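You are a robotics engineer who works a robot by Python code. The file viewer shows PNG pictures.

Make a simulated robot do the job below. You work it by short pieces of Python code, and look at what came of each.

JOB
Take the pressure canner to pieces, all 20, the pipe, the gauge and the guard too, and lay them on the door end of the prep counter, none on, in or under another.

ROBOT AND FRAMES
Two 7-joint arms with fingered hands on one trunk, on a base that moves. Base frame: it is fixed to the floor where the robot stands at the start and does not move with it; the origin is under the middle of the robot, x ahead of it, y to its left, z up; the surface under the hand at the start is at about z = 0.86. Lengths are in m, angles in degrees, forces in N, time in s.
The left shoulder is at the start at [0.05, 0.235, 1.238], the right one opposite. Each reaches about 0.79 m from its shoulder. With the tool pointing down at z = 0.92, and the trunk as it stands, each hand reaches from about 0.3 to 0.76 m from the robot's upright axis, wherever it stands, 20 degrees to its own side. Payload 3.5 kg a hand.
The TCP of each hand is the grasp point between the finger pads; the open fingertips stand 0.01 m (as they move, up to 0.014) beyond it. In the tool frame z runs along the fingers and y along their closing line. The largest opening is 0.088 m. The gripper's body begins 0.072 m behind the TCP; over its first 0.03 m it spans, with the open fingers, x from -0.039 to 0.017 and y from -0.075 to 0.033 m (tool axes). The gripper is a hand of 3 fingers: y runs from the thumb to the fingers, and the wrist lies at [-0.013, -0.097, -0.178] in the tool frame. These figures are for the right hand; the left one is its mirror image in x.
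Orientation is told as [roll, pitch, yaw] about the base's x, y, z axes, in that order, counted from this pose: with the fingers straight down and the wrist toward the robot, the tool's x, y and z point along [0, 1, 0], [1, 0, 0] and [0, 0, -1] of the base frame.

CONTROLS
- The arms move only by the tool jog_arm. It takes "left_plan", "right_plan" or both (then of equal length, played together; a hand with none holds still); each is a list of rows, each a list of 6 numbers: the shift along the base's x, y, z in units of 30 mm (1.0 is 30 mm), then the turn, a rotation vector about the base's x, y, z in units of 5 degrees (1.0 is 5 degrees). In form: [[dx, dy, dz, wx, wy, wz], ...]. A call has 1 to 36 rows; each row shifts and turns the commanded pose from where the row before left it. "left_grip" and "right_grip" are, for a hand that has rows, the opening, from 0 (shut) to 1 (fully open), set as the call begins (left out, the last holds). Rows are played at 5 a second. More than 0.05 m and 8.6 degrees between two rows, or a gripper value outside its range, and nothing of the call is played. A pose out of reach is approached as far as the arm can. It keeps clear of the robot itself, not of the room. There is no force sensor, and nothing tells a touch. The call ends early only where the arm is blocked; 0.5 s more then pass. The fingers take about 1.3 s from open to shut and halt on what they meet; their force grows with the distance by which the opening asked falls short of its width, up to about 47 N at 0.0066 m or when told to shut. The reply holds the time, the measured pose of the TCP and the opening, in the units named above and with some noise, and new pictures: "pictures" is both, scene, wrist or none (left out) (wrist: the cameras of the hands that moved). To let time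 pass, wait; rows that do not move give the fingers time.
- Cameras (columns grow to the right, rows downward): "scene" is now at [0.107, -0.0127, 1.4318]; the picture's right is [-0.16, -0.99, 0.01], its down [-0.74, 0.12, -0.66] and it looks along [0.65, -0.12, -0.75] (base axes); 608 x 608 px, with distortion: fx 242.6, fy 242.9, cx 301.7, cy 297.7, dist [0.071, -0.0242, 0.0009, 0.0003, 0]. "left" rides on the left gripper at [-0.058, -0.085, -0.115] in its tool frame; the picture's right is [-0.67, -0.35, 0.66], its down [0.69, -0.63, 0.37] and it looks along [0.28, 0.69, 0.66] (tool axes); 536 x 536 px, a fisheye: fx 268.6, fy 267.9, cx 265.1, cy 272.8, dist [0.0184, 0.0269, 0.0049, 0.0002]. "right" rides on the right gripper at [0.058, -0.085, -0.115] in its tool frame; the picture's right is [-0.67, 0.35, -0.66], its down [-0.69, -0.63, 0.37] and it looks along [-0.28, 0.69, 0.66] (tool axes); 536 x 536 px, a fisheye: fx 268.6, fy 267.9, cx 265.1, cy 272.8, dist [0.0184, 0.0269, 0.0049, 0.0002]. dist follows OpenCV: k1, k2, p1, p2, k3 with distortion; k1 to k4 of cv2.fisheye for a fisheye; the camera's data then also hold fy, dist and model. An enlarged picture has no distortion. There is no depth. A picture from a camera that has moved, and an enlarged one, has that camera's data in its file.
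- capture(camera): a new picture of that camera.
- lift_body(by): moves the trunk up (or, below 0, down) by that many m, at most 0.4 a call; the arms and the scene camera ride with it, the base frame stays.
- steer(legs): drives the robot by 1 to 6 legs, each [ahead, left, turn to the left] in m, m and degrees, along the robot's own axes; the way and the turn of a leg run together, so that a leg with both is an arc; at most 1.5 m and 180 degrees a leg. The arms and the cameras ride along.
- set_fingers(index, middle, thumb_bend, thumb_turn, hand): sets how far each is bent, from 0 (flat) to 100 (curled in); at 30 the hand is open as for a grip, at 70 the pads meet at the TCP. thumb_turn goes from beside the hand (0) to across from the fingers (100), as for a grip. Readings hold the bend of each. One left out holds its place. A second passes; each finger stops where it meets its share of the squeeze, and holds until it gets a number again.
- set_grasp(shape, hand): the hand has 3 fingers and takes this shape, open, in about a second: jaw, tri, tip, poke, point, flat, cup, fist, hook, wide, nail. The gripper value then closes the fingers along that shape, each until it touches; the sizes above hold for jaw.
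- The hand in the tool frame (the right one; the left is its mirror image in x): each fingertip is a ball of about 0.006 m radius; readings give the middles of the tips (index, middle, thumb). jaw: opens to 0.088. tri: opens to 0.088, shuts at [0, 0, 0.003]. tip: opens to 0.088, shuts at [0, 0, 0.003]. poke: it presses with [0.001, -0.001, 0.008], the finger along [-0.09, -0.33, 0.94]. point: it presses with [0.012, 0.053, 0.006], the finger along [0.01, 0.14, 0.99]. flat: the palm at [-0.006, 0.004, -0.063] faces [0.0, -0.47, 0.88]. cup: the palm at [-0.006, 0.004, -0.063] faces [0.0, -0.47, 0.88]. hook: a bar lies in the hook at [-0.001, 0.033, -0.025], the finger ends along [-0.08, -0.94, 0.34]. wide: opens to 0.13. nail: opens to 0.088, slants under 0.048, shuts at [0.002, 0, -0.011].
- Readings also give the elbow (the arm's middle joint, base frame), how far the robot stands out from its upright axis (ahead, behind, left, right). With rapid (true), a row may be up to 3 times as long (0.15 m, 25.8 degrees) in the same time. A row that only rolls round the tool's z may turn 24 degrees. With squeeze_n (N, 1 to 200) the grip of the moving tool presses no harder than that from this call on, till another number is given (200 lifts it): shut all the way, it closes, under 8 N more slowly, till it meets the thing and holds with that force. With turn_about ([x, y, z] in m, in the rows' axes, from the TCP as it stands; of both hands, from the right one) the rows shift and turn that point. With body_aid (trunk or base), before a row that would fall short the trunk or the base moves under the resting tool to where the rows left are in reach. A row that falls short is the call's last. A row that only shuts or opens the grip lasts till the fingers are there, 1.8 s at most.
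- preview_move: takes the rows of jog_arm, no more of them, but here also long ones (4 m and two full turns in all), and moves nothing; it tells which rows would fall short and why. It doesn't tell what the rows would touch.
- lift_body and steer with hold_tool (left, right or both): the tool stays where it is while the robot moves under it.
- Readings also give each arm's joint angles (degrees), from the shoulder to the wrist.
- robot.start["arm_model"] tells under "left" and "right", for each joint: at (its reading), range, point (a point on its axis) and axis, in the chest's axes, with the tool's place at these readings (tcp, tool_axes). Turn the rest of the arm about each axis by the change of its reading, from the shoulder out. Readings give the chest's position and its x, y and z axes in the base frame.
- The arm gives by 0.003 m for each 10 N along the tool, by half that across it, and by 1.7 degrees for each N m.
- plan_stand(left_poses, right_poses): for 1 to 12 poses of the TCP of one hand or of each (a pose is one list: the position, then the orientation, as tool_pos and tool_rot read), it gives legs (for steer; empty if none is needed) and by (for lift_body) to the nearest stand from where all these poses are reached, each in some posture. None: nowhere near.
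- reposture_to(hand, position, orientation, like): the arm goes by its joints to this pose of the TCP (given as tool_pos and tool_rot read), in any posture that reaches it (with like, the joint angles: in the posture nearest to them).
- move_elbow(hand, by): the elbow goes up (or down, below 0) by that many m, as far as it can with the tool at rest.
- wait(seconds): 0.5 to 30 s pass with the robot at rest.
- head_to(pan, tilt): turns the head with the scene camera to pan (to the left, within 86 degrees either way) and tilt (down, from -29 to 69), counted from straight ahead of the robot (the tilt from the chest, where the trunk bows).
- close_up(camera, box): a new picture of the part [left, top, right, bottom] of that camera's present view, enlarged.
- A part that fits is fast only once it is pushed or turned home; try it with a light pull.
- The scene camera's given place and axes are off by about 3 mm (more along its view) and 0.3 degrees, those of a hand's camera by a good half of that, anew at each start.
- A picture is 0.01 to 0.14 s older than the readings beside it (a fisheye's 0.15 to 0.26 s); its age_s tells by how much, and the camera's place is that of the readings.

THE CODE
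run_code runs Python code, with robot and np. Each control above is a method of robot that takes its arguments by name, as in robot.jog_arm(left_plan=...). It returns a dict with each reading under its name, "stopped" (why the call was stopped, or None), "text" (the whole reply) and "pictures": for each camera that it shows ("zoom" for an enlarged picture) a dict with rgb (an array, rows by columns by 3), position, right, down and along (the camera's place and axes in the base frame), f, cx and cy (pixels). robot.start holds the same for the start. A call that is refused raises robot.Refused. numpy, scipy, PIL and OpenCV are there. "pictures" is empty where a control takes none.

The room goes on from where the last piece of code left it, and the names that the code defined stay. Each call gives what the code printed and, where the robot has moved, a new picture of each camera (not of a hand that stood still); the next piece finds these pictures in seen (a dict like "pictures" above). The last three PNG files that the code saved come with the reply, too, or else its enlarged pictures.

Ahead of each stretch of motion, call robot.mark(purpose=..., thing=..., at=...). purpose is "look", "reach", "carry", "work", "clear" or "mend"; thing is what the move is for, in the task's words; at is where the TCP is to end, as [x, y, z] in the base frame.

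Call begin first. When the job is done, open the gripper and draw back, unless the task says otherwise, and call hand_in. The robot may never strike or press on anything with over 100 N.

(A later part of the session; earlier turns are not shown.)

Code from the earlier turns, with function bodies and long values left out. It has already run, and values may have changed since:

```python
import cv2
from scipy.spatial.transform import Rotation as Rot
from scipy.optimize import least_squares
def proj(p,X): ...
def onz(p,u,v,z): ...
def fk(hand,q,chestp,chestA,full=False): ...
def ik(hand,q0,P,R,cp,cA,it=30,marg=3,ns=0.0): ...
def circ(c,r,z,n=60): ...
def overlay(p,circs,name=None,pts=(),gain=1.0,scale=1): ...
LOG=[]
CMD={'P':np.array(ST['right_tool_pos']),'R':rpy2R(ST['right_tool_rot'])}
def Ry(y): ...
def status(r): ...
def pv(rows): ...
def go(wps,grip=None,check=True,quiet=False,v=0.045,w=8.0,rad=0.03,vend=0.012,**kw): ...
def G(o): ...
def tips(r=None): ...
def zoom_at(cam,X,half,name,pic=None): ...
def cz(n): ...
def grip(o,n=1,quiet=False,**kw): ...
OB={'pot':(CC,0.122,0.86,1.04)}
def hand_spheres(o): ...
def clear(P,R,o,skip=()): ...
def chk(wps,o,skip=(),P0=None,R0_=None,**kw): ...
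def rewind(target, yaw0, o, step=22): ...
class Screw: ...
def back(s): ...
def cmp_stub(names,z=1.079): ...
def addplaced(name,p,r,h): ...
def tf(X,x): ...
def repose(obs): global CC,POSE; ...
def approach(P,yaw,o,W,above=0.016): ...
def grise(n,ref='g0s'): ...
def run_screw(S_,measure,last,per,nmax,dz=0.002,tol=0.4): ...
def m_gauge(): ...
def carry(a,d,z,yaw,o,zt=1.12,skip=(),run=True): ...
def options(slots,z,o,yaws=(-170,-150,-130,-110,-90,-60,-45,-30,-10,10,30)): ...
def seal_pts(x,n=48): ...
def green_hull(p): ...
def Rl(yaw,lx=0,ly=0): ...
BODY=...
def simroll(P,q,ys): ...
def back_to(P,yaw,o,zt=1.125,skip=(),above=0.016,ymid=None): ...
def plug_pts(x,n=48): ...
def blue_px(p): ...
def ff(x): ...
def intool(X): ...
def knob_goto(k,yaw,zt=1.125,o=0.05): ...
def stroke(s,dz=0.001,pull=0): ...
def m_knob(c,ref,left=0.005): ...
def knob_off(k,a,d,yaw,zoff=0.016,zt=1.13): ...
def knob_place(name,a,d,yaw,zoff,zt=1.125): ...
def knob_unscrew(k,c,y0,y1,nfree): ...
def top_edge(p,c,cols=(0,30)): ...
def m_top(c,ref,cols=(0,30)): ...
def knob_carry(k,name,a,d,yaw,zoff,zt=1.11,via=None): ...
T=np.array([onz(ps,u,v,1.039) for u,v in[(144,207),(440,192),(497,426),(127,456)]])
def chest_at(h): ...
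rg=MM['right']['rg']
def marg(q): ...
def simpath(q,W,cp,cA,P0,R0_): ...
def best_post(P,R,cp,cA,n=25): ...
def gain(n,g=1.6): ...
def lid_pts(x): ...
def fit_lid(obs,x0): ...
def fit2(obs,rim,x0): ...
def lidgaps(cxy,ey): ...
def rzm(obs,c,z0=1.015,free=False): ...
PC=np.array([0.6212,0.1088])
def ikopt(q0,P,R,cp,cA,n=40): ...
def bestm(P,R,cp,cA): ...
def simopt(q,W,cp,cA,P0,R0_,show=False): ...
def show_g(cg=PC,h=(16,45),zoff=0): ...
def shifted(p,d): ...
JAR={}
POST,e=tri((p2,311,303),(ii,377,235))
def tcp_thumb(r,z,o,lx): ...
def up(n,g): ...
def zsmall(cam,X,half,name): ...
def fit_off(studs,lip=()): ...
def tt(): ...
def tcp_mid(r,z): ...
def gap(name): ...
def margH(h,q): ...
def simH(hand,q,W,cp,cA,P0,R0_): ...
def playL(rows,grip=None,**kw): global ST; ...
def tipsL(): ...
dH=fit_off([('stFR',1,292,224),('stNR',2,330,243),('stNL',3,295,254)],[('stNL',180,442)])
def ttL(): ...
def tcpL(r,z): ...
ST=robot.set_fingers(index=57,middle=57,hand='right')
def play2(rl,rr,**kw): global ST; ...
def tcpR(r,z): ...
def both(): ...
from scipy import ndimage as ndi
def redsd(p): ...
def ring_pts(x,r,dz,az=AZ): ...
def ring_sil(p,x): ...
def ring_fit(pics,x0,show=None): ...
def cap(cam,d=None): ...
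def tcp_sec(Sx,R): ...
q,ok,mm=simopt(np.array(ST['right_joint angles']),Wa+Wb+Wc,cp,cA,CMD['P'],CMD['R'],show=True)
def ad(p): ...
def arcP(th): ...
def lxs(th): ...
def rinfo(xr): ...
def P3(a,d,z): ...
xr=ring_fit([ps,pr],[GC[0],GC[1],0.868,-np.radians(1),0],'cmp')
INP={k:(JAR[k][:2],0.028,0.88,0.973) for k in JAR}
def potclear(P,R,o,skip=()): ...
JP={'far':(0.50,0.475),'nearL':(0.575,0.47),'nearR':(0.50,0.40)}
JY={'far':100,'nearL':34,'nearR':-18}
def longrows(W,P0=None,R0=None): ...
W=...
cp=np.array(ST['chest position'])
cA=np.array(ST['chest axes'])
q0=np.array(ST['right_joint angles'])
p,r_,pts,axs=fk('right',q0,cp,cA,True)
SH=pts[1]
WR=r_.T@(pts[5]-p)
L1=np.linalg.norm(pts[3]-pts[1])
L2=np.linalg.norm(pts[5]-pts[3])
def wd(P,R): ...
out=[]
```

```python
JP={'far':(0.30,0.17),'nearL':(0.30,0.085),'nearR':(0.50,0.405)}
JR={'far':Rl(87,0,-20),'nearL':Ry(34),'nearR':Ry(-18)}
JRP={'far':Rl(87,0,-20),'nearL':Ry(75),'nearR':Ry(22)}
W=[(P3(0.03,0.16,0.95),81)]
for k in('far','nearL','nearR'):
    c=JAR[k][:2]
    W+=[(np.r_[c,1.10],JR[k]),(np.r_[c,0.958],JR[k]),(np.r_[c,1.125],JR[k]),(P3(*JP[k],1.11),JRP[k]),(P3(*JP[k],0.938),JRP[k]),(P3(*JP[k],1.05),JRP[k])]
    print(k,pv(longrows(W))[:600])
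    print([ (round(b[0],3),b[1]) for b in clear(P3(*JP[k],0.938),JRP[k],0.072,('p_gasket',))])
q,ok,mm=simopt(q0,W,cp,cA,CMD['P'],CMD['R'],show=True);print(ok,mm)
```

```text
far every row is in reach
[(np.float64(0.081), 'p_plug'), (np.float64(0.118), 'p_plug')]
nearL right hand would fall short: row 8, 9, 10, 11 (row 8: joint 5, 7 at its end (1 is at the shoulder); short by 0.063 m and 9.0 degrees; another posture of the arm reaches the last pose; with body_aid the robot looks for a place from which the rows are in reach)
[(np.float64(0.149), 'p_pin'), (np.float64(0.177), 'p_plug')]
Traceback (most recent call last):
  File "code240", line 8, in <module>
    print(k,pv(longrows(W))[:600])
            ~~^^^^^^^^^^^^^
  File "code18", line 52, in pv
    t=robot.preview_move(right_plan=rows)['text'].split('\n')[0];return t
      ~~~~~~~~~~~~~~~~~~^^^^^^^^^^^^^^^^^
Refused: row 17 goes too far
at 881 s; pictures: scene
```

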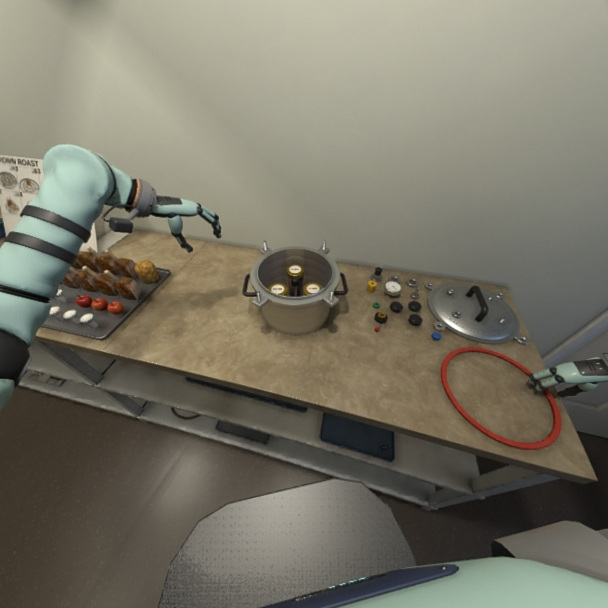

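```python
k='far';c=JAR[k][:2]
W=[(P3(0.03,0.16,0.95),81),(np.r_[c,1.10],JR[k]),(np.r_[c,0.958],JR[k]),(np.r_[c,1.125],JR[k]),(P3(*JP[k],1.11),JRP[k]),(P3(*JP[k],0.938),JRP[k]),(P3(*JP[k],1.05),JRP[k])]
q,ok,mm=simopt(q0,W,cp,cA,CMD['P'],CMD['R'],show=True);print(ok,mm)
rng=np.random.default_rng(0)
for k in('nearL','nearR'):
    S=[]
    for i in range(40):
        qq,m_=ikopt(rng.uniform(rg[:,0]+20,rg[:,1]-20),np.r_[JAR[k][:2],1.10],JR[k],cp,cA,25)
        if m_>=0 and not any(np.abs(qq-s).max()<25 for s in S): S.append(qq);print(k,qq.round(0),m_,fk('right',qq,cp,cA,True)[2][3].round(2))
```

```text
[ 0.416 -0.493  0.895] [-13.  77.   4.  64. -90.  97.  46.] [ 0.16 -0.48  1.16]
     [ 0.433 -0.454  0.96 ] [-19.  80.  16.  76. -89.  99.  56.] [ 0.15 -0.49  1.18]
     [ 0.467 -0.373  0.979] [-12.  81.  12.  88. -88.  88.  73.] [ 0.17 -0.48  1.18]
     [ 0.502 -0.293  0.999] [  3.  85.  -3.  96. -85.  77.  88.] [ 0.21 -0.47  1.19]
     [ 0.536 -0.213  1.019] [ 27.  84. -23.  99. -89.  71. 102.] [ 0.26 -0.45  1.2 ]
     [ 0.571 -0.132  1.039] [ 52.  79. -45.  98. -92.  65. 113.] [ 0.31 -0.41  1.22]
     [ 0.605 -0.052  1.059] [ 68.  68. -57.  91. -97.  64. 120.] [ 0.36 -0.35  1.22]
     [0.639 0.028 1.078] [ 82.  56. -69.  78. -95.  60. 123.] [ 0.4  -0.28  1.25]
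     [0.674 0.109 1.091] [ 91.  40. -75.  57. -91.  59. 117.] [ 0.42 -0.19  1.26]
     [0.677 0.116 1.004] [ 83.  35. -76.  52. -90.  50. 116.] [ 0.42 -0.17  1.21]
     [0.677 0.116 1.032] [ 86.  36. -76.  54. -90.  52. 116.] [ 0.42 -0.18  1.23]
     [0.672 0.108 1.119] [ 93.  41. -75.  57. -91.  61. 117.] [ 0.41 -0.19  1.27]
     [0.626 0.032 1.121] [  84.   59.  -65.   83. -100.   64.  126.] [ 0.4  -0.29  1.26]
     [ 0.58  -0.044  1.118] [  66.   70.  -45.  101. -107.   72.  125.] [ 0.36 -0.36  1.23]
     [ 0.533 -0.121  1.115] [  42.   79.  -21.  112. -106.   77.  119.] [ 0.3  -0.42  1.2 ]
     [ 0.487 -0.198  1.111] [  7.  89.   9. 117. -93.  73. 109.] [ 0.22 -0.47  1.22]
     [ 0.469 -0.227  1.044] [-10.  85.  15. 119. -93.  65. 103.] [ 0.18 -0.48  1.2 ]
     [ 0.469 -0.227  0.955] [ -8.  82.  -3. 116. -95.  52. 102.] [ 0.18 -0.48  1.17]
     [ 0.469 -0.227  1.036] [-10.  84.  14. 119. -94.  65. 103.] [ 0.18 -0.48  1.2 ]
True [46. 56. 69. 25. 57. 65. 46.]
nearL [ 85.  36. -61.  80.  86. -85.  68.] 59 [ 0.42 -0.18  1.23]
nearL [ 111.   40. -104.   80. -107.   53. -142.] 30 [ 0.4  -0.16  1.35]
nearL [ 64.  -4.   2.  79. 141. 122. 141.] 19 [ 0.34 -0.04  1.09]
nearR [ 62.  -6.   4.  85.  93. 145. 156.] 16 [ 0.33 -0.04  1.08]
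nearR [ 114.   43. -107.   86. -126.   87. -103.] 38 [ 0.39 -0.17  1.37]
nearR [ 100.   44.  -86.   86.  100. -105.  131.] 41 [ 0.41 -0.19  1.31]
nearR [  62.   -5.    3.   85.   30. -146.   93.] 18 [ 0.33 -0.05  1.08]
nearR [  73.   30.  -41.   85.  153.  145. -161.] 11 [ 0.41 -0.17  1.17]
at 881 s; pictures: none, as the robot has not moved
```

```python
k='far';c=JAR[k][:2]
robot.mark(purpose='reach',thing='far jar',at=[float(c[0]),float(c[1]),0.958])
W=[(P3(0.035,0.16,0.95),Rl(81,0)),(np.array([0.55,-0.14,1.10]),Rl(85,0,-10)),(np.r_[c-[0.01,0.02],1.10],JR[k]),(np.r_[c-dH[:2],1.035],JR[k])]
chk(W,0.07,('p_gasket','pot'))
chk(W[:3],0.07,('p_gasket',))
r=go(W,grip=G(0.070),squeeze_n=25)
zoom_at('right',JAR[k],90,'zr');gain('zr',1.6)
zoom_at('scene',JAR[k]+[0,0,0.03],32,'zs');gain('zs',1.6)
```

```text
rows 20 fingers (0.042, 'studkFL', 19) body (0.068, 'studkNR', 19) | every row is in reach
rows 19 fingers (0.068, 'pot', 18) body (0.109, 'pot', 18) | every row is in reach
t 885.8 stop None P [0.6723, 0.1161, 1.0372] [-19.9, -0.1, 87.1] open 0.0696 q [70.2, 27.6, -35.1, 57.3, -133.7, 76.6, 109.3] elb [0.4031, -0.1641, 1.1568]
   tips [[0.005, 0.0412, 0.0031], [-0.0086, 0.0413, 0.0033], [-0.0003, -0.0424, 0.0032]] bend [38.0, 38.0, 38.0, 98.0]
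at 886 s; pictures: scene, right, zr.png, zs.png
```

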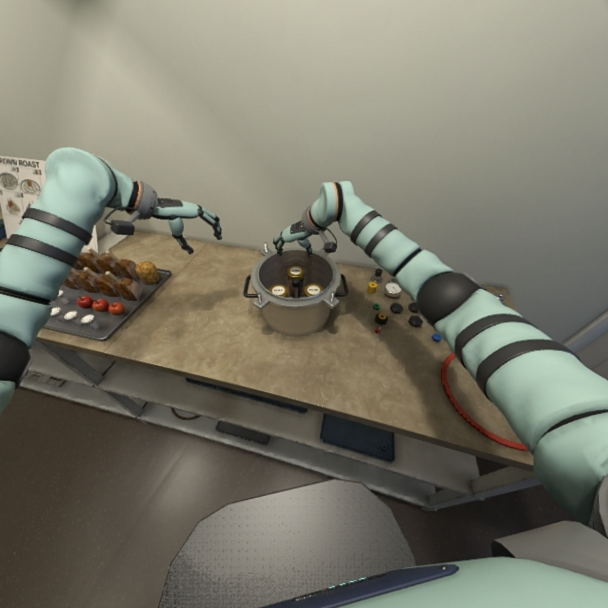

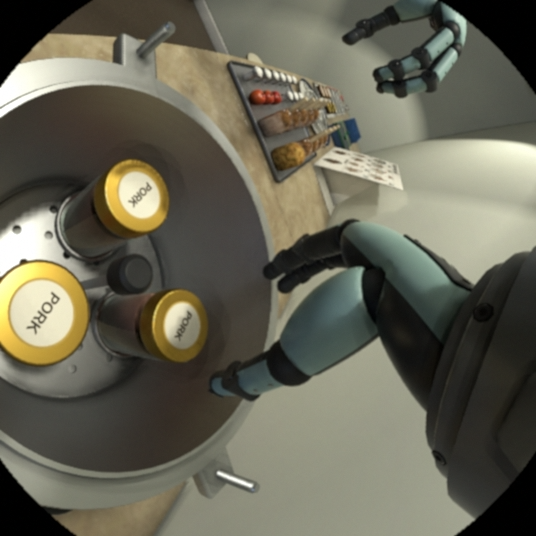

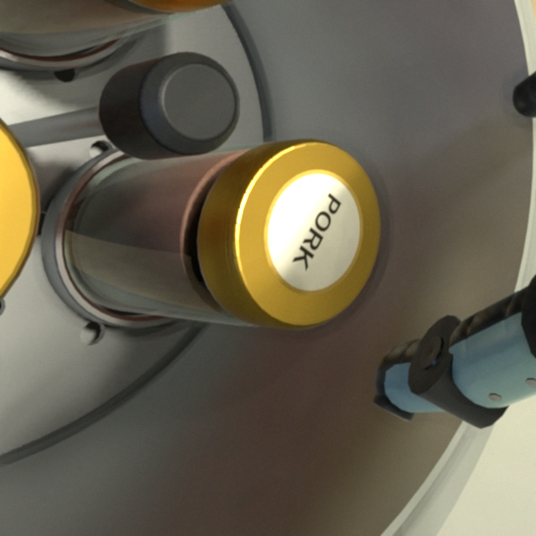

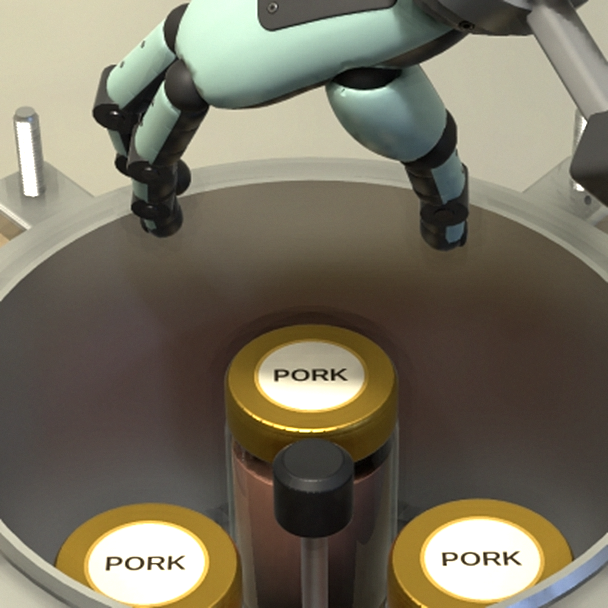

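```python
pr=cap('right',np.zeros(3))
zr=cz('zr')
def labelc(p,X,rad=0.02):
    # centre of the white label around X, in 3D on the lid plane
    im=p['rgb'].astype(float);u=proj(p,X)[0]
    H,W_=im.shape[:2];yy,xx=np.mgrid[:H,:W_]
    g=im.min(2)/np.maximum(im.max(2),1)
    m=(g>0.62)&(im.max(2)>90)
    m=ndi.binary_fill_holes(m)
    poly=proj(p,circ(X[:2],0.024,X[2])).astype(np.int32);mask=np.zeros((H,W_),np.uint8);cv2.fillConvexPoly(mask,cv2.convexHull(poly),1)
    m=ndi.binary_fill_holes(((g>0.62)&(im.max(2)>70))&(mask>0));lab,n=ndi.label(m)
    i=np.argmax(ndi.sum(m,lab,range(1,n+1)))+1;m=lab==i
    cs=cv2.findContours(m.astype(np.uint8),cv2.RETR_EXTERNAL,cv2.CHAIN_APPROX_NONE)[0][0][:,0]
    Q=np.array([onz(p,a,b,X[2])[:2] for a,b in cs[::2]])
    s=least_squares(lambda x:np.linalg.norm(Q-x[:2],axis=1)-x[2],[*Q.mean(0),0.016],loss='cauchy',f_scale=0.0005)
    return s.x
for kk in JAR: 
    x=labelc(pr,JAR[kk]);print(kk,x.round(4),'offset true-measured',((JAR[kk][:2]-x[:2])*1000).round(1))
x=labelc(zr,JAR['far']);print(x.round(4),((JAR['far'][:2]-x[:2])*1000).round(1))
for kk in ('far',): x=labelc(cz('zs'),JAR[kk]);print('scene',x.round(4))
p=shifted(pr,dH)
overlay(p,[(PC,0.1003,1.015),(PC,0.09,0.88),(JAR['far'][:2],0.0275,0.88),(JAR['nearL'][:2],0.0275,0.88),(JAR['far'][:2],0.0265,0.972),(JAR['nearR'][:2],0.0265,0.972)],'o1',pts=[POST]+list(T),gain=1.4,scale=2);
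```

```text
far [0.6745 0.117  0.0165] offset true-measured [ 2.4 -0.8]
nearR [0.5973 0.0584 0.0167] offset true-measured [ 2.2 -0.3]
nearL [0.5854 0.1555 0.0166] offset true-measured [ 2.9 -0.9]
[0.6751 0.117  0.0167] [ 1.8 -0.8]
scene [0.6766 0.1157 0.0165]
at 886 s; pictures: o1.png
```

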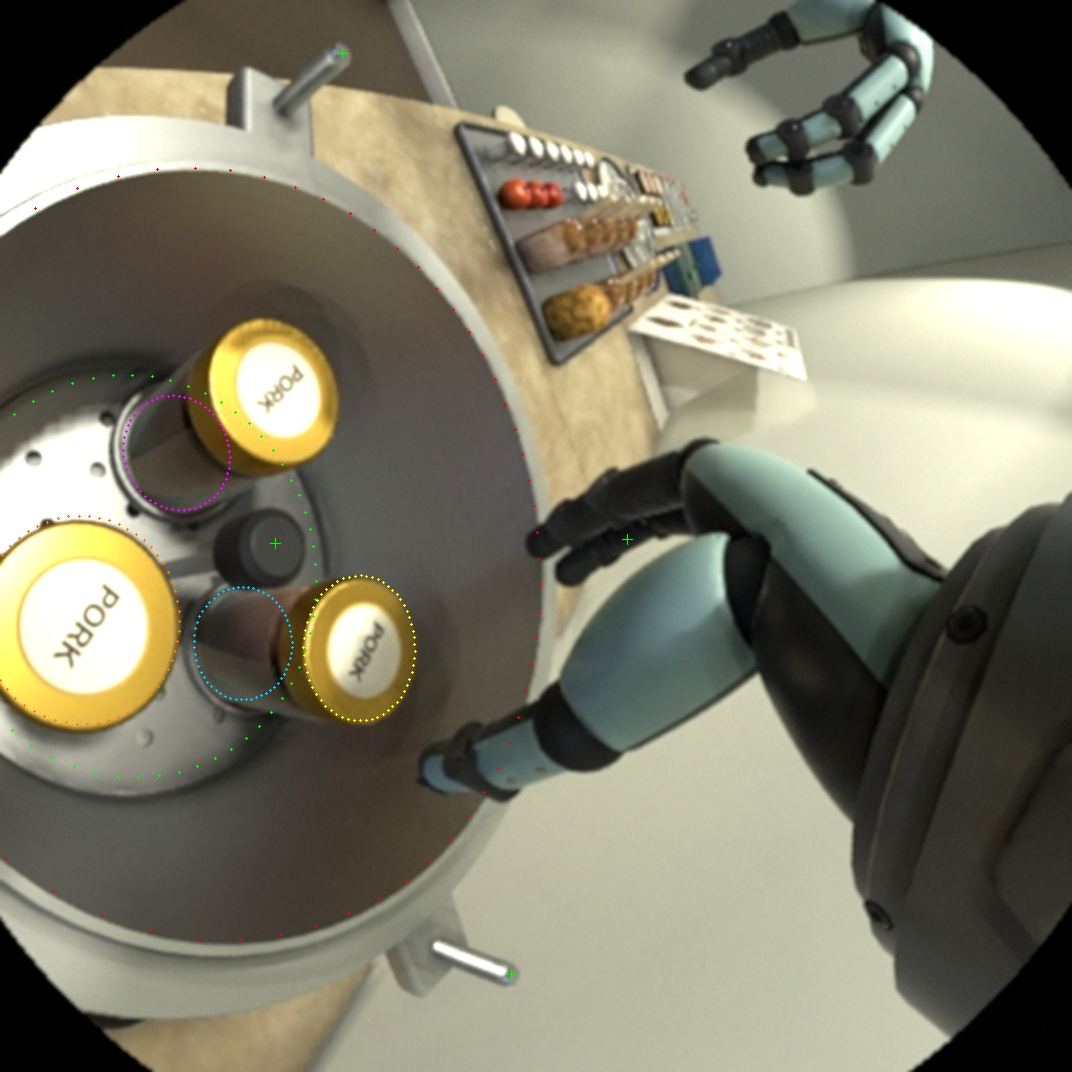

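```python
dH=np.array([0.0022,-0.0007,0.0])
t=tips()+dH;mid=(0.5*(t[0]+t[1])+t[2])/2;print('mid',mid.round(4),t.round(4))
dxy=np.array([0.6767,0.116])-mid[:2];print(dxy)
Pg=np.r_[CMD['P'][:2]+dxy,0.957]
print(potclear(Pg+dH,CMD['R'],0.07,('far',)))
r=go([(np.r_[Pg[:2],1.015],None),(Pg,None)],v=0.02,rad=0.01,vend=0.006)
print((tips()+dH).round(4))
zoom_at('right',JAR[k],130,'zr');gain('zr',1.6)
zoom_at('scene',np.array([0.63,0.07,1.0]),45,'zs');gain('zs',1.6)
zoom_at('left',np.array([0.63,0.07,1.0]),80,'zl');gain('zl',1.6)
```

```text
mid [0.6765 0.1147 1.0345] [[0.6729 0.1567 1.0327]
 [0.6858 0.1562 1.0371]
 [0.6737 0.073  1.0342]]
[0.0002 0.0013]
[(0.008, 'potwall'), (0.0075, 'potwall')]
t 887.4 stop None P [0.6736, 0.1169, 0.9569] [-19.9, -0.1, 87.1] open 0.0696 q [64.6, 23.2, -35.0, 51.3, -132.7, 67.6, 106.0] elb [0.3896, -0.1547, 1.1182]
   tips [[0.005, 0.0412, 0.0031], [-0.0086, 0.0413, 0.0033], [-0.0003, -0.0424, 0.0032]] bend [38.0, 38.0, 38.0, 98.0]
[[0.6742 0.1575 0.9524]
 [0.6871 0.157  0.9568]
 [0.675  0.0738 0.9539]]
at 887 s; pictures: scene, right, zr.png, zs.png, zl.png
```

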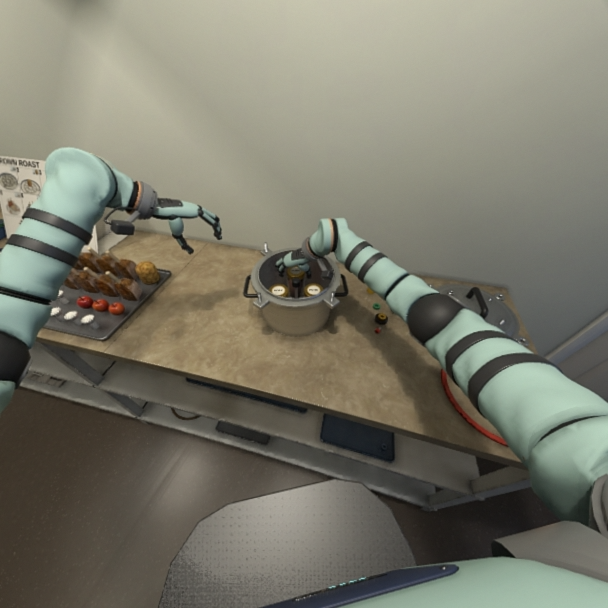

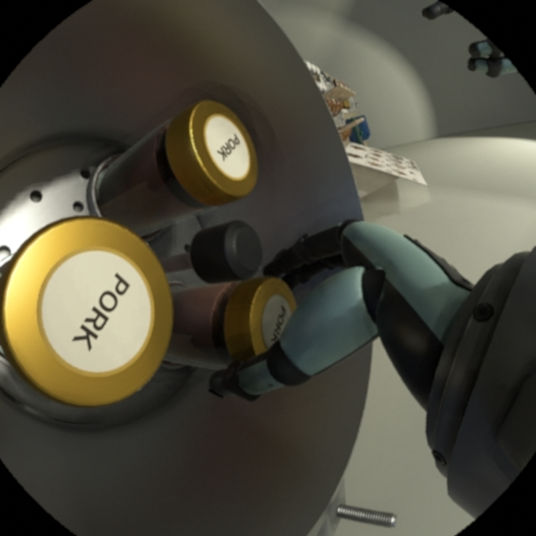

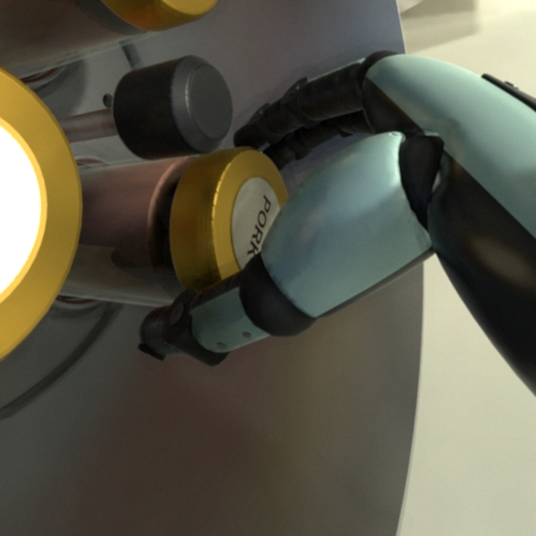

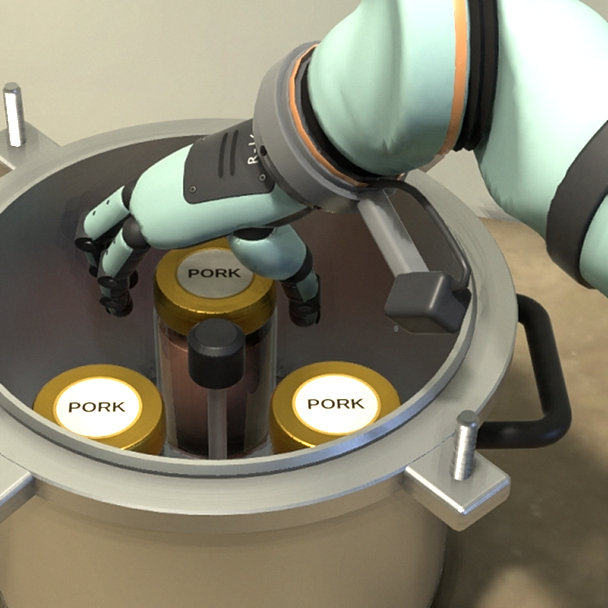

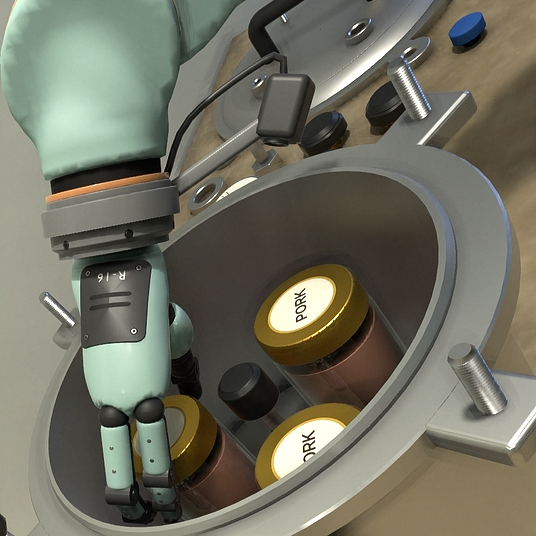

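```python
r=grip(0,1,squeeze_n=22)
print((tips()+dH).round(4))
robot.mark(purpose='carry',thing='far jar',at=[float(v) for v in P3(*JP['far'],0.938)])
r=go([(CMD['P']+[0,0,0.03],None)],v=0.012,vend=0.012)
print((tips()+dH).round(4))
zoom_at('right',JAR[k]+[0,0,-0.01],130,'zr');gain('zr',1.6)
zoom_at('scene',JAR[k]+[0,0,0.0],32,'zs');gain('zs',1.6)
```

```text
t 889.1 stop None P [0.6733, 0.1165, 0.9569] [-19.8, -0.2, 87.1] open 0.0433 q [64.5, 23.4, -35.0, 51.6, -132.7, 67.7, 106.1] elb [0.3897, -0.1543, 1.1185]
   tips [[0.0054, 0.0284, 0.0028], [-0.0103, 0.0297, 0.0033], [0.0009, -0.0304, 0.0034]] bend [49.0, 48.0, 54.0, 99.0]
[[0.6728 0.1444 0.9525]
 [0.6878 0.1449 0.9574]
 [0.6743 0.0854 0.9533]]
t 890.1 stop None P [0.6749, 0.1173, 0.9875] [-19.8, -0.1, 87.0] open 0.0429 q [66.6, 25.3, -35.6, 54.3, -133.0, 71.0, 108.0] elb [0.3958, -0.1604, 1.1339]
   tips [[0.0054, 0.0284, 0.0028], [-0.0103, 0.0297, 0.0033], [0.0009, -0.0304, 0.0034]] bend [49.0, 49.0, 54.0, 100.0]
[[0.6745 0.1452 0.9831]
 [0.6894 0.1457 0.9879]
 [0.6758 0.0862 0.9839]]
at 890 s; pictures: scene, right, zr.png, zs.png
```

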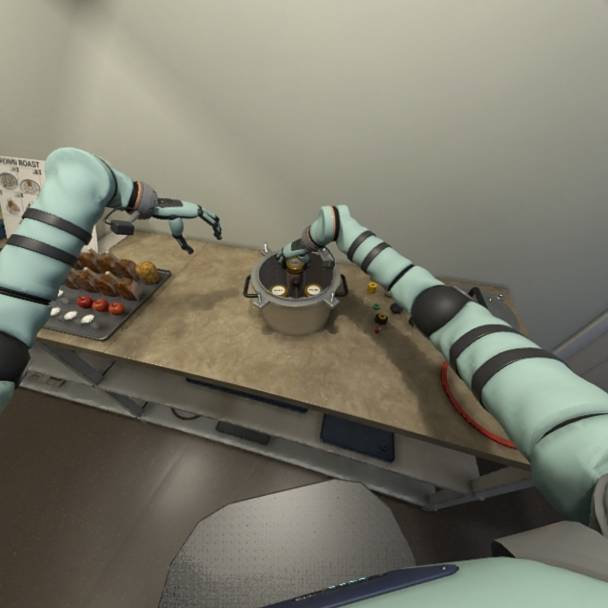

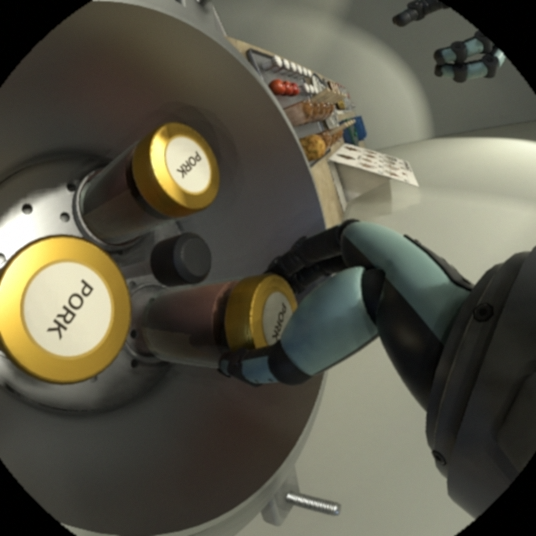

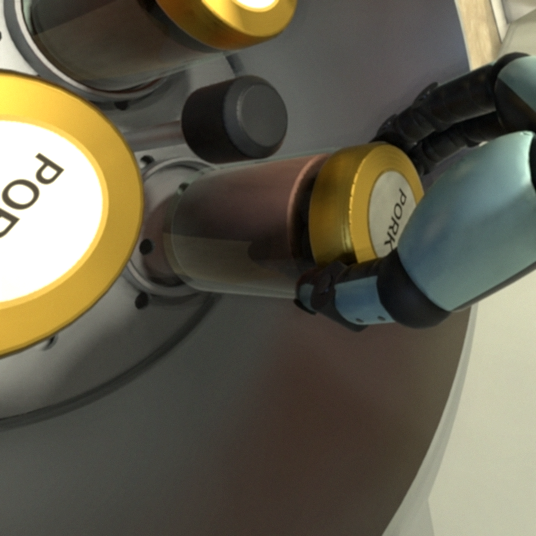

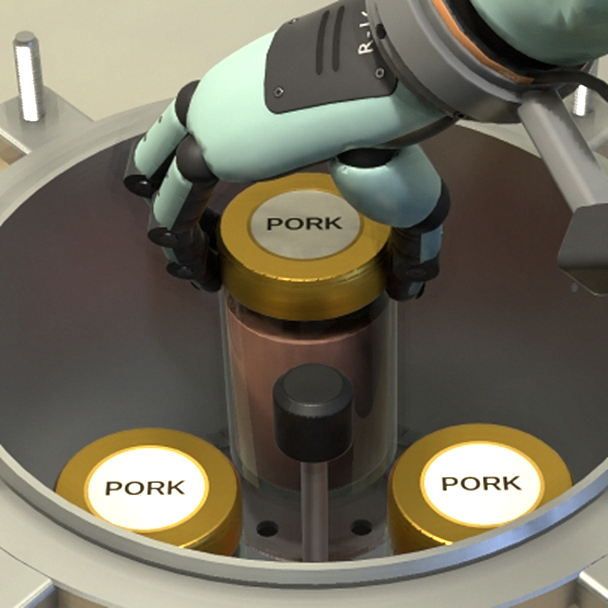

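```python
off=np.r_[Pg[:2]-np.array([0.6767,0.116]),0]   # commanded TCP minus jar axis
Pp=P3(*JP['far'],0.960)+off
c0=CMD['P'].copy()
W=[(np.r_[c0[:2],1.135],None),(np.r_[c0[:2]+(Pp-c0)[:2]*0.55,1.135],None),(np.r_[Pp[:2],1.05],None),(Pp,None)]
r=go(W,v=0.035,rad=0.03,vend=0.008)
X=P3(*JP['far'],0.92)
zoom_at('right',X,150,'zr');gain('zr',1.4)
zoom_at('scene',X,36,'zs');gain('zs',1.4)
```

```text
t 895.2 stop None P [0.4652, -0.2248, 0.961] [-20.1, 0.0, 87.1] open 0.042 q [-7.0, 62.0, 10.5, 117.5, -115.7, 77.1, 94.9] elb [0.1568, -0.4529, 1.0917]
   tips [[0.0054, 0.0284, 0.0028], [-0.0092, 0.0311, 0.003], [0.0001, -0.0297, 0.0018]] bend [50.0, 48.0, 55.0, 99.0]
at 895 s; pictures: scene, right, zr.png, zs.png
```

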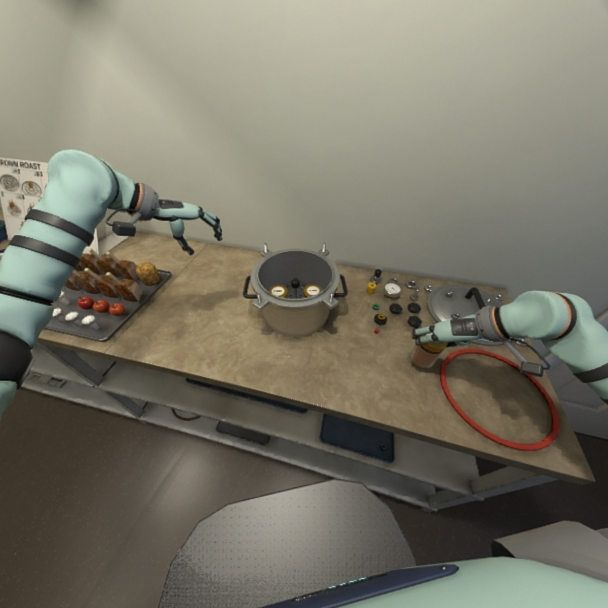

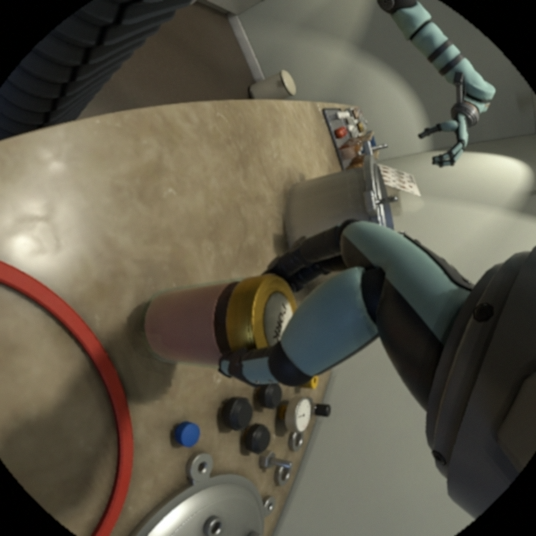

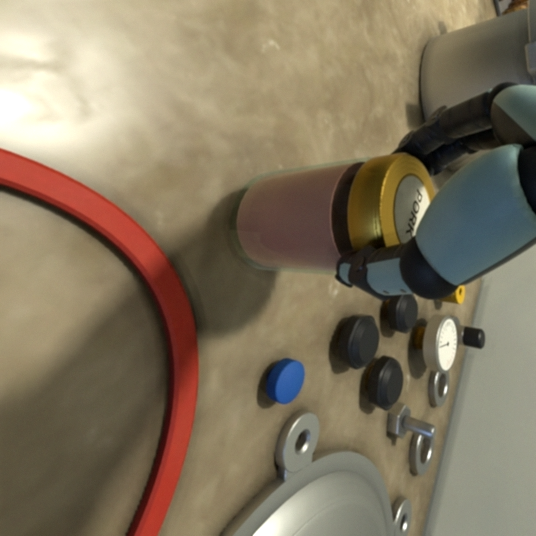

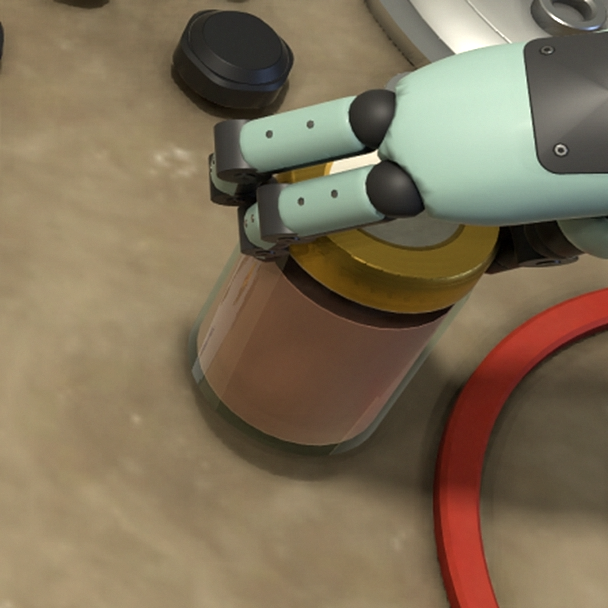

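```python
def circfit(obs,x0,r=None):
    def f(x):
        rr=x[3] if r is None else r
        return [ (np.linalg.norm(onz(p,u,v,x[2])[:2]-x[:2])-rr)*1000 for p,u,v in obs]
    s=least_squares(f,list(x0)+([0.027] if r is None else []),x_scale=1e-3);return s.x,s.fun
zs=cz('zs');zr=shifted(cz('zr'),dH)
obs=[(zs,u,v) for u,v in((193,375),(205,402),(232,430),(280,452),(320,456),(350,449))]+[(zr,u,v) for u,v in((231,230),(235,207),(245,185),(238,254),(252,267))]
x,f_=circfit(obs,[*X[:2],0.88]);print(x.round(4),f_.round(1),ad(x))
x2,f_=circfit(obs,[*X[:2],0.88],0.027);print(x2.round(4),f_.round(1))
cc=x[:2]
cs=[(cc,x[3],x[2]),(X[:2],0.0265,0.976),(X[:2],0.027,0.963),(X[:2],0.0275,0.861)]
overlay(zs,cs,'o1',gain=1.3,scale=1.5);overlay(zr,cs,'o2',gain=1.3,scale=1.5);
```

```text
[ 0.4691 -0.2271  0.8843  0.0291] [-1.4  0.3  1.3  1.   0.6  0.5 -0.5 -1.7 -1.   0.4  0.5] [0.3005 0.1704]
[ 0.4691 -0.2277  0.8806] [-0.7  0.4  1.1  0.7  0.8  1.3 -1.1 -2.2 -0.5  0.2  1.4]
at 895 s; pictures: o1.png, o2.png
```

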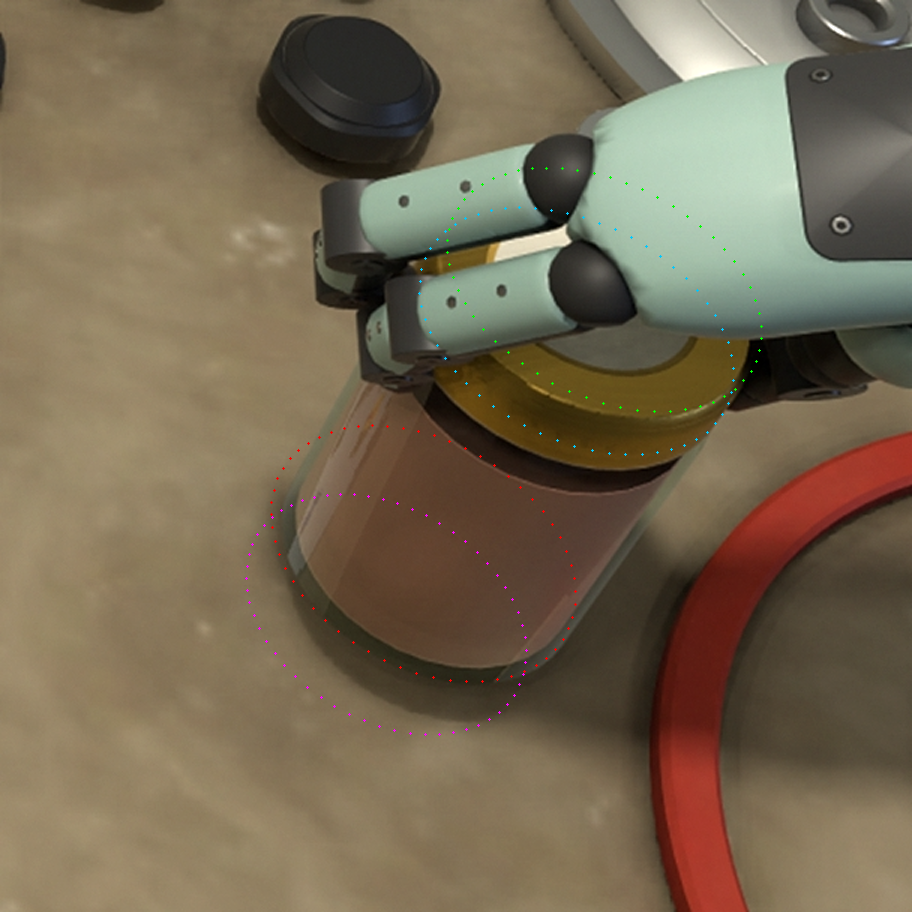

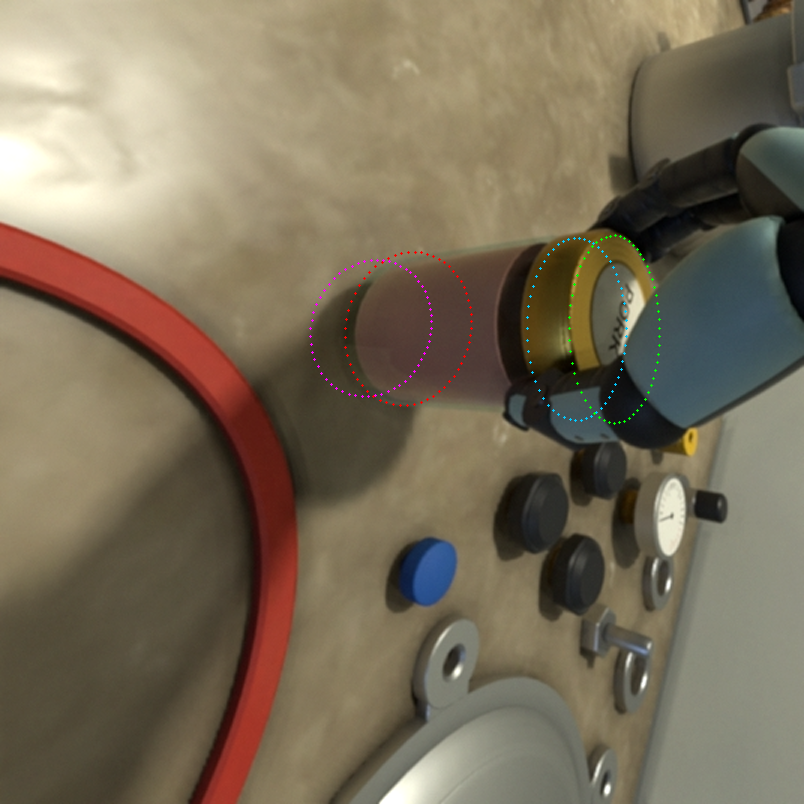

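```python
r=go([(np.r_[CMD['P'][:2],0.9392],None)],v=0.007,vend=0.003)
zoom_at('right',X-[0,0,0.03],110,'zr');gain('zr',1.4)
zoom_at('scene',X-[0,0,0.02],30,'zs');gain('zs',1.4)
```

```text
t 896.4 stop None P [0.4631, -0.2266, 0.9424] [-20.1, -0.1, 87.1] open 0.0419 q [-7.6, 60.3, 8.7, 116.2, -116.5, 75.2, 93.5] elb [0.1525, -0.4487, 1.0798]
   tips [[0.0054, 0.0284, 0.0028], [-0.0092, 0.0311, 0.003], [0.0001, -0.0297, 0.0018]] bend [50.0, 49.0, 55.0, 99.0]
at 896 s; pictures: scene, right, zr.png, zs.png
```

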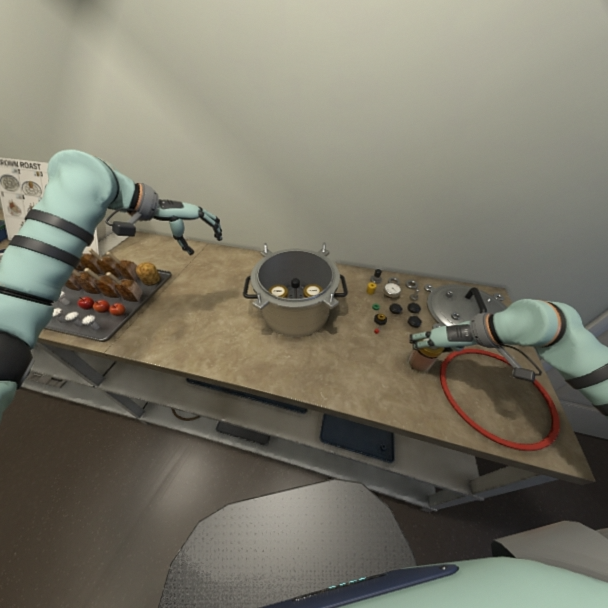

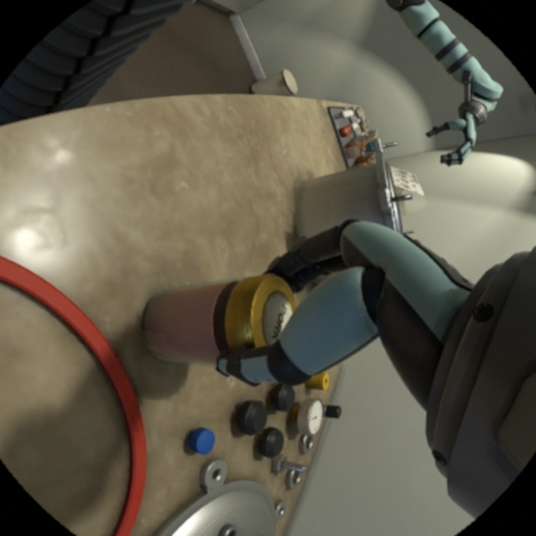

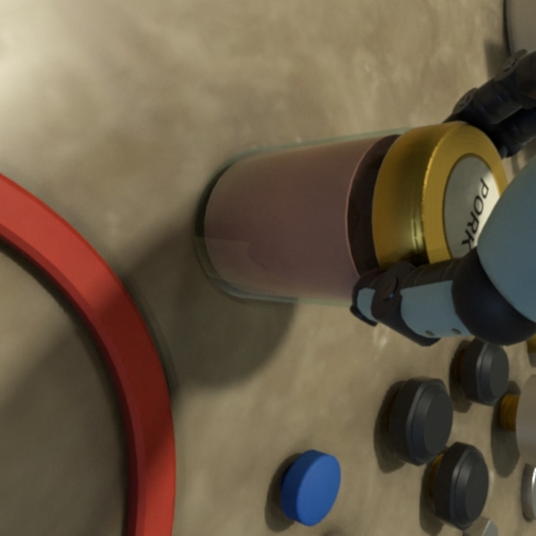

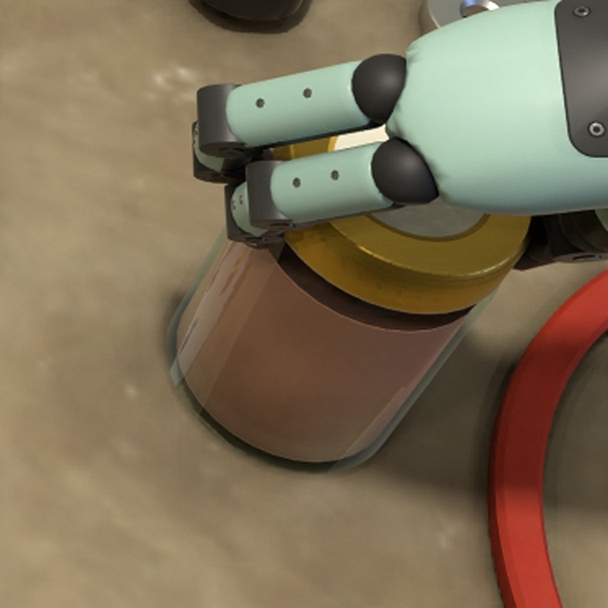

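```python
cp=np.array(ST['chest position']);cA=np.array(ST['chest axes']);q0=np.array(ST['right_joint angles'])
def jpath(qa,qb,o=0.07):
    worst=[(9,''),(9,'')];zs_=[];dev=0
    pa=fk('right',qa,cp,cA)[0];pb=fk('right',qb,cp,cA)[0]
    for s in np.linspace(0,1,41):
        p,R=fk('right',qa+(qb-qa)*s,cp,cA)[:2]
        b=clear(p,R,o)
        for j in(0,1):
            if b[j][0]<worst[j][0]: worst[j]=(round(float(b[j][0]),3),b[j][1],round(s,2))
        u=np.clip((p-pa)@(pb-pa)/((pb-pa)@(pb-pa)),0,1);dev=max(dev,np.linalg.norm(p-pa-u*(pb-pa)))
        zs_.append(p)
    zs_=np.array(zs_);print('   ',worst,'dev',round(dev,3),'zmin',zs_[:,2].min().round(3),'len',np.linalg.norm(np.diff(zs_,axis=0),axis=1).sum().round(2),zs_[::10].round(2).tolist())
addplaced('jar1',x2[:2],0.028,0.096)
Ps=np.r_[CMD['P'][:2],1.06]
qa,ok=ik('right',q0,Ps,CMD['R'],cp,cA,it=60,marg=1);print(qa.round(0))
Pe=np.r_[JAR['nearL'][:2],1.10]
for seed in([85,36,-61,80,86,-85,68],[111,40,-104,80,-107,53,-142]):
    qb,m_=ikopt(np.array(seed,float),Pe,Ry(34),cp,cA);print(qb.round(0),m_);jpath(qa,qb)
    c=JAR['nearL'][:2];c2=JAR['nearR'][:2]
    W=[(np.r_[c,0.957],34),(np.r_[c,1.135],34),(P3(*JP['nearL'],1.11),70),(P3(*JP['nearL'],0.94),70),(P3(*JP['nearL'],1.06),70),(np.r_[c2,1.10],-18),(np.r_[c2,0.957],-18),(np.r_[c2,1.135],-18),(P3(*JP['nearR'],1.11),22),(P3(*JP['nearR'],0.94),22)]
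    q,ok,mm=simopt(qb,W,cp,cA,Pe,Ry(34));print('   seq',ok,mm,q.round(0))
```

```text
[  -2.   71.   19.  121. -110.   86.  101.]
[ 85.  37. -63.  80.  86. -84.  68.] 60
    [(0.07, 'pot', np.float64(1.0)), (0.11, 'studkNL', np.float64(1.0))] dev 0.186 zmin 1.06 len 0.64 [[0.47, -0.22, 1.06], [0.53, -0.07, 1.18], [0.63, 0.01, 1.25], [0.67, 0.12, 1.18], [0.59, 0.15, 1.1]]
   seq False [ 1.  1. 72. 13. 32. 63. 50.] [-65. 146.  44.  97.  47. -21.  97.]
[ 111.   40. -104.   81. -107.   52. -141.] 31
    [(-0.009, 'studkNR', np.float64(0.4)), (0.012, 'studkNR', np.float64(0.5))] dev 0.067 zmin 1.049 len 0.5 [[0.47, -0.22, 1.06], [0.55, -0.09, 1.05], [0.56, 0.07, 1.07], [0.53, 0.17, 1.07], [0.59, 0.15, 1.1]]
   seq False [  1.   1.   1.   1.   1. 100.   1.] [ -65.  146.   43.   96. -143.   18.  -93.]
at 896 s; pictures: none, as the robot has not moved
```

```python
robot.mark(purpose='clear',thing='far jar',at=[float(v) for v in Ps])
r=grip(0.070,1)
r=go([(Ps,None)],v=0.04)
c=JAR['nearL'][:2]
robot.mark(purpose='reach',thing='near left jar',at=[float(c[0]),float(c[1]),0.957])
Pe=np.r_[c-dH[:2],1.10]
r=robot.reposture_to(hand='right',position=[float(v) for v in Pe],orientation=[0,0,34],like=[85,37,-63,80,86,-84,68]);ST=r;LOG.append(r);status(r)
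CMD['P']=Pe.copy();CMD['R']=Ry(34)
pr=cap('right',np.zeros(3))
for kk in('nearL','nearR'):
    x=labelc(pr,JAR[kk]);print(kk,x.round(4),'offset true-measured',((JAR[kk][:2]-x[:2])*1000).round(1))
```

```text
t 897.8 stop None P [0.4645, -0.2261, 0.9403] [-20.1, 0.0, 87.1] open 0.0685 q [-7.5, 60.3, 8.5, 116.1, -116.6, 75.1, 93.5] elb [0.1525, -0.4487, 1.0798]
   tips [[0.0046, 0.0405, 0.0031], [-0.0094, 0.0405, 0.0022], [0.0003, -0.0415, 0.0015]] bend [38.0, 38.0, 40.0, 98.0]
t 899.3 stop None P [0.4658, -0.2255, 1.0614] [-20.1, 0.0, 87.1] open 0.0685 q [-2.9, 70.8, 20.9, 120.9, -109.2, 87.0, 100.3] elb [0.183, -0.4625, 1.1319]
   tips [[0.0046, 0.0405, 0.0031], [-0.0094, 0.0405, 0.0022], [0.0003, -0.0415, 0.0015]] bend [38.0, 38.0, 40.0, 99.0]
t 903.3 stop None P [0.5863, 0.1556, 1.1004] [-0.1, -0.1, 33.8] open 0.0685 q [86.6, 37.8, -63.4, 82.5, 86.7, -84.2, 70.1] elb [0.414, -0.1788, 1.2427]
   tips [[0.0046, 0.0405, 0.0031], [-0.0094, 0.0405, 0.0022], [0.0003, -0.0415, 0.0015]] bend [38.0, 38.0, 40.0, 99.0]
nearL [0.5873 0.1557 0.0164] offset true-measured [ 1.  -1.1]
nearR [0.5988 0.0596 0.0159] offset true-measured [ 0.7 -1.4]
at 903 s; pictures: scene, right
```

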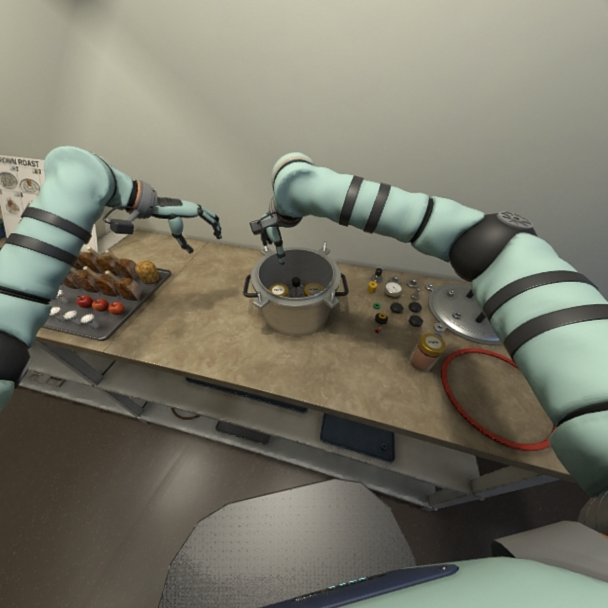

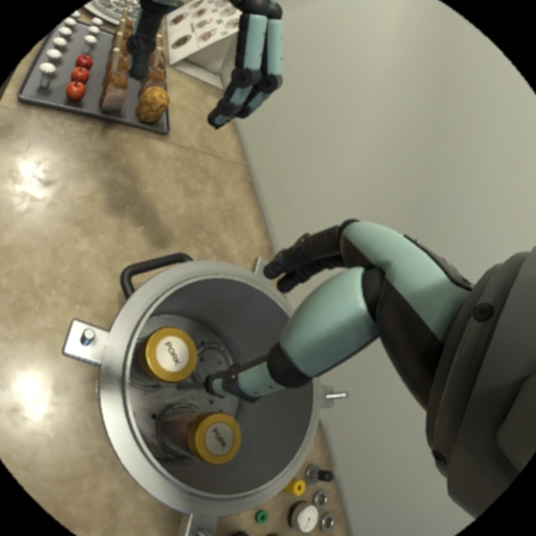

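```python
dH=np.array([0.0009,-0.0012,0.0]);INP.pop('far',None)
k='nearL';c=JAR[k][:2]
def aim(c,z):
    t=tips()+dH;mid=(0.5*(t[0]+t[1])+t[2])/2
    return np.r_[CMD['P'][:2]+np.array(c)-mid[:2],z]
Pg=aim(c,0.957);print(Pg,potclear(Pg+dH,CMD['R'],0.07,(k,)))
c2=JAR['nearR'][:2]
W=[(Pg,34),(np.r_[c,1.135],34),(P3(*JP['nearL'],1.11),70),(P3(*JP['nearL'],0.94),70),(P3(*JP['nearL'],1.06),70),(np.r_[c2,1.10],-18),(np.r_[c2,0.957],-18),(np.r_[c2,1.135],-18),(P3(*JP['nearR'],1.11),22),(P3(*JP['nearR'],0.94),22)]
t=pv(longrows(W));print(t)
r=go([(np.r_[Pg[:2],1.04],None),(Pg,None)],v=0.025,rad=0.01,vend=0.006)
print((tips()+dH).round(4))
zoom_at('right',JAR[k],130,'zr');gain('zr',1.6)
zoom_at('left',np.array([0.58,0.15,1.0]),90,'zl');gain('zl',1.6)
```

```text
[0.587  0.1567 0.957 ] [(0.0114, 'potwall'), (0.0141, 'potwall')]
every row is in reach
t 905.2 stop None P [0.5864, 0.1572, 0.9572] [-0.1, -0.1, 33.8] open 0.0685 q [73.2, 32.0, -67.8, 78.4, 68.1, -70.4, 68.2] elb [0.406, -0.1719, 1.1628]
   tips [[0.0046, 0.0405, 0.0031], [-0.0094, 0.0405, 0.0022], [0.0003, -0.0415, 0.0015]] bend [38.0, 38.0, 40.0, 99.0]
[[0.6184 0.1824 0.9542]
 [0.6262 0.1707 0.9551]
 [0.5527 0.1332 0.9556]]
at 905 s; pictures: scene, right, zr.png, zl.png
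```

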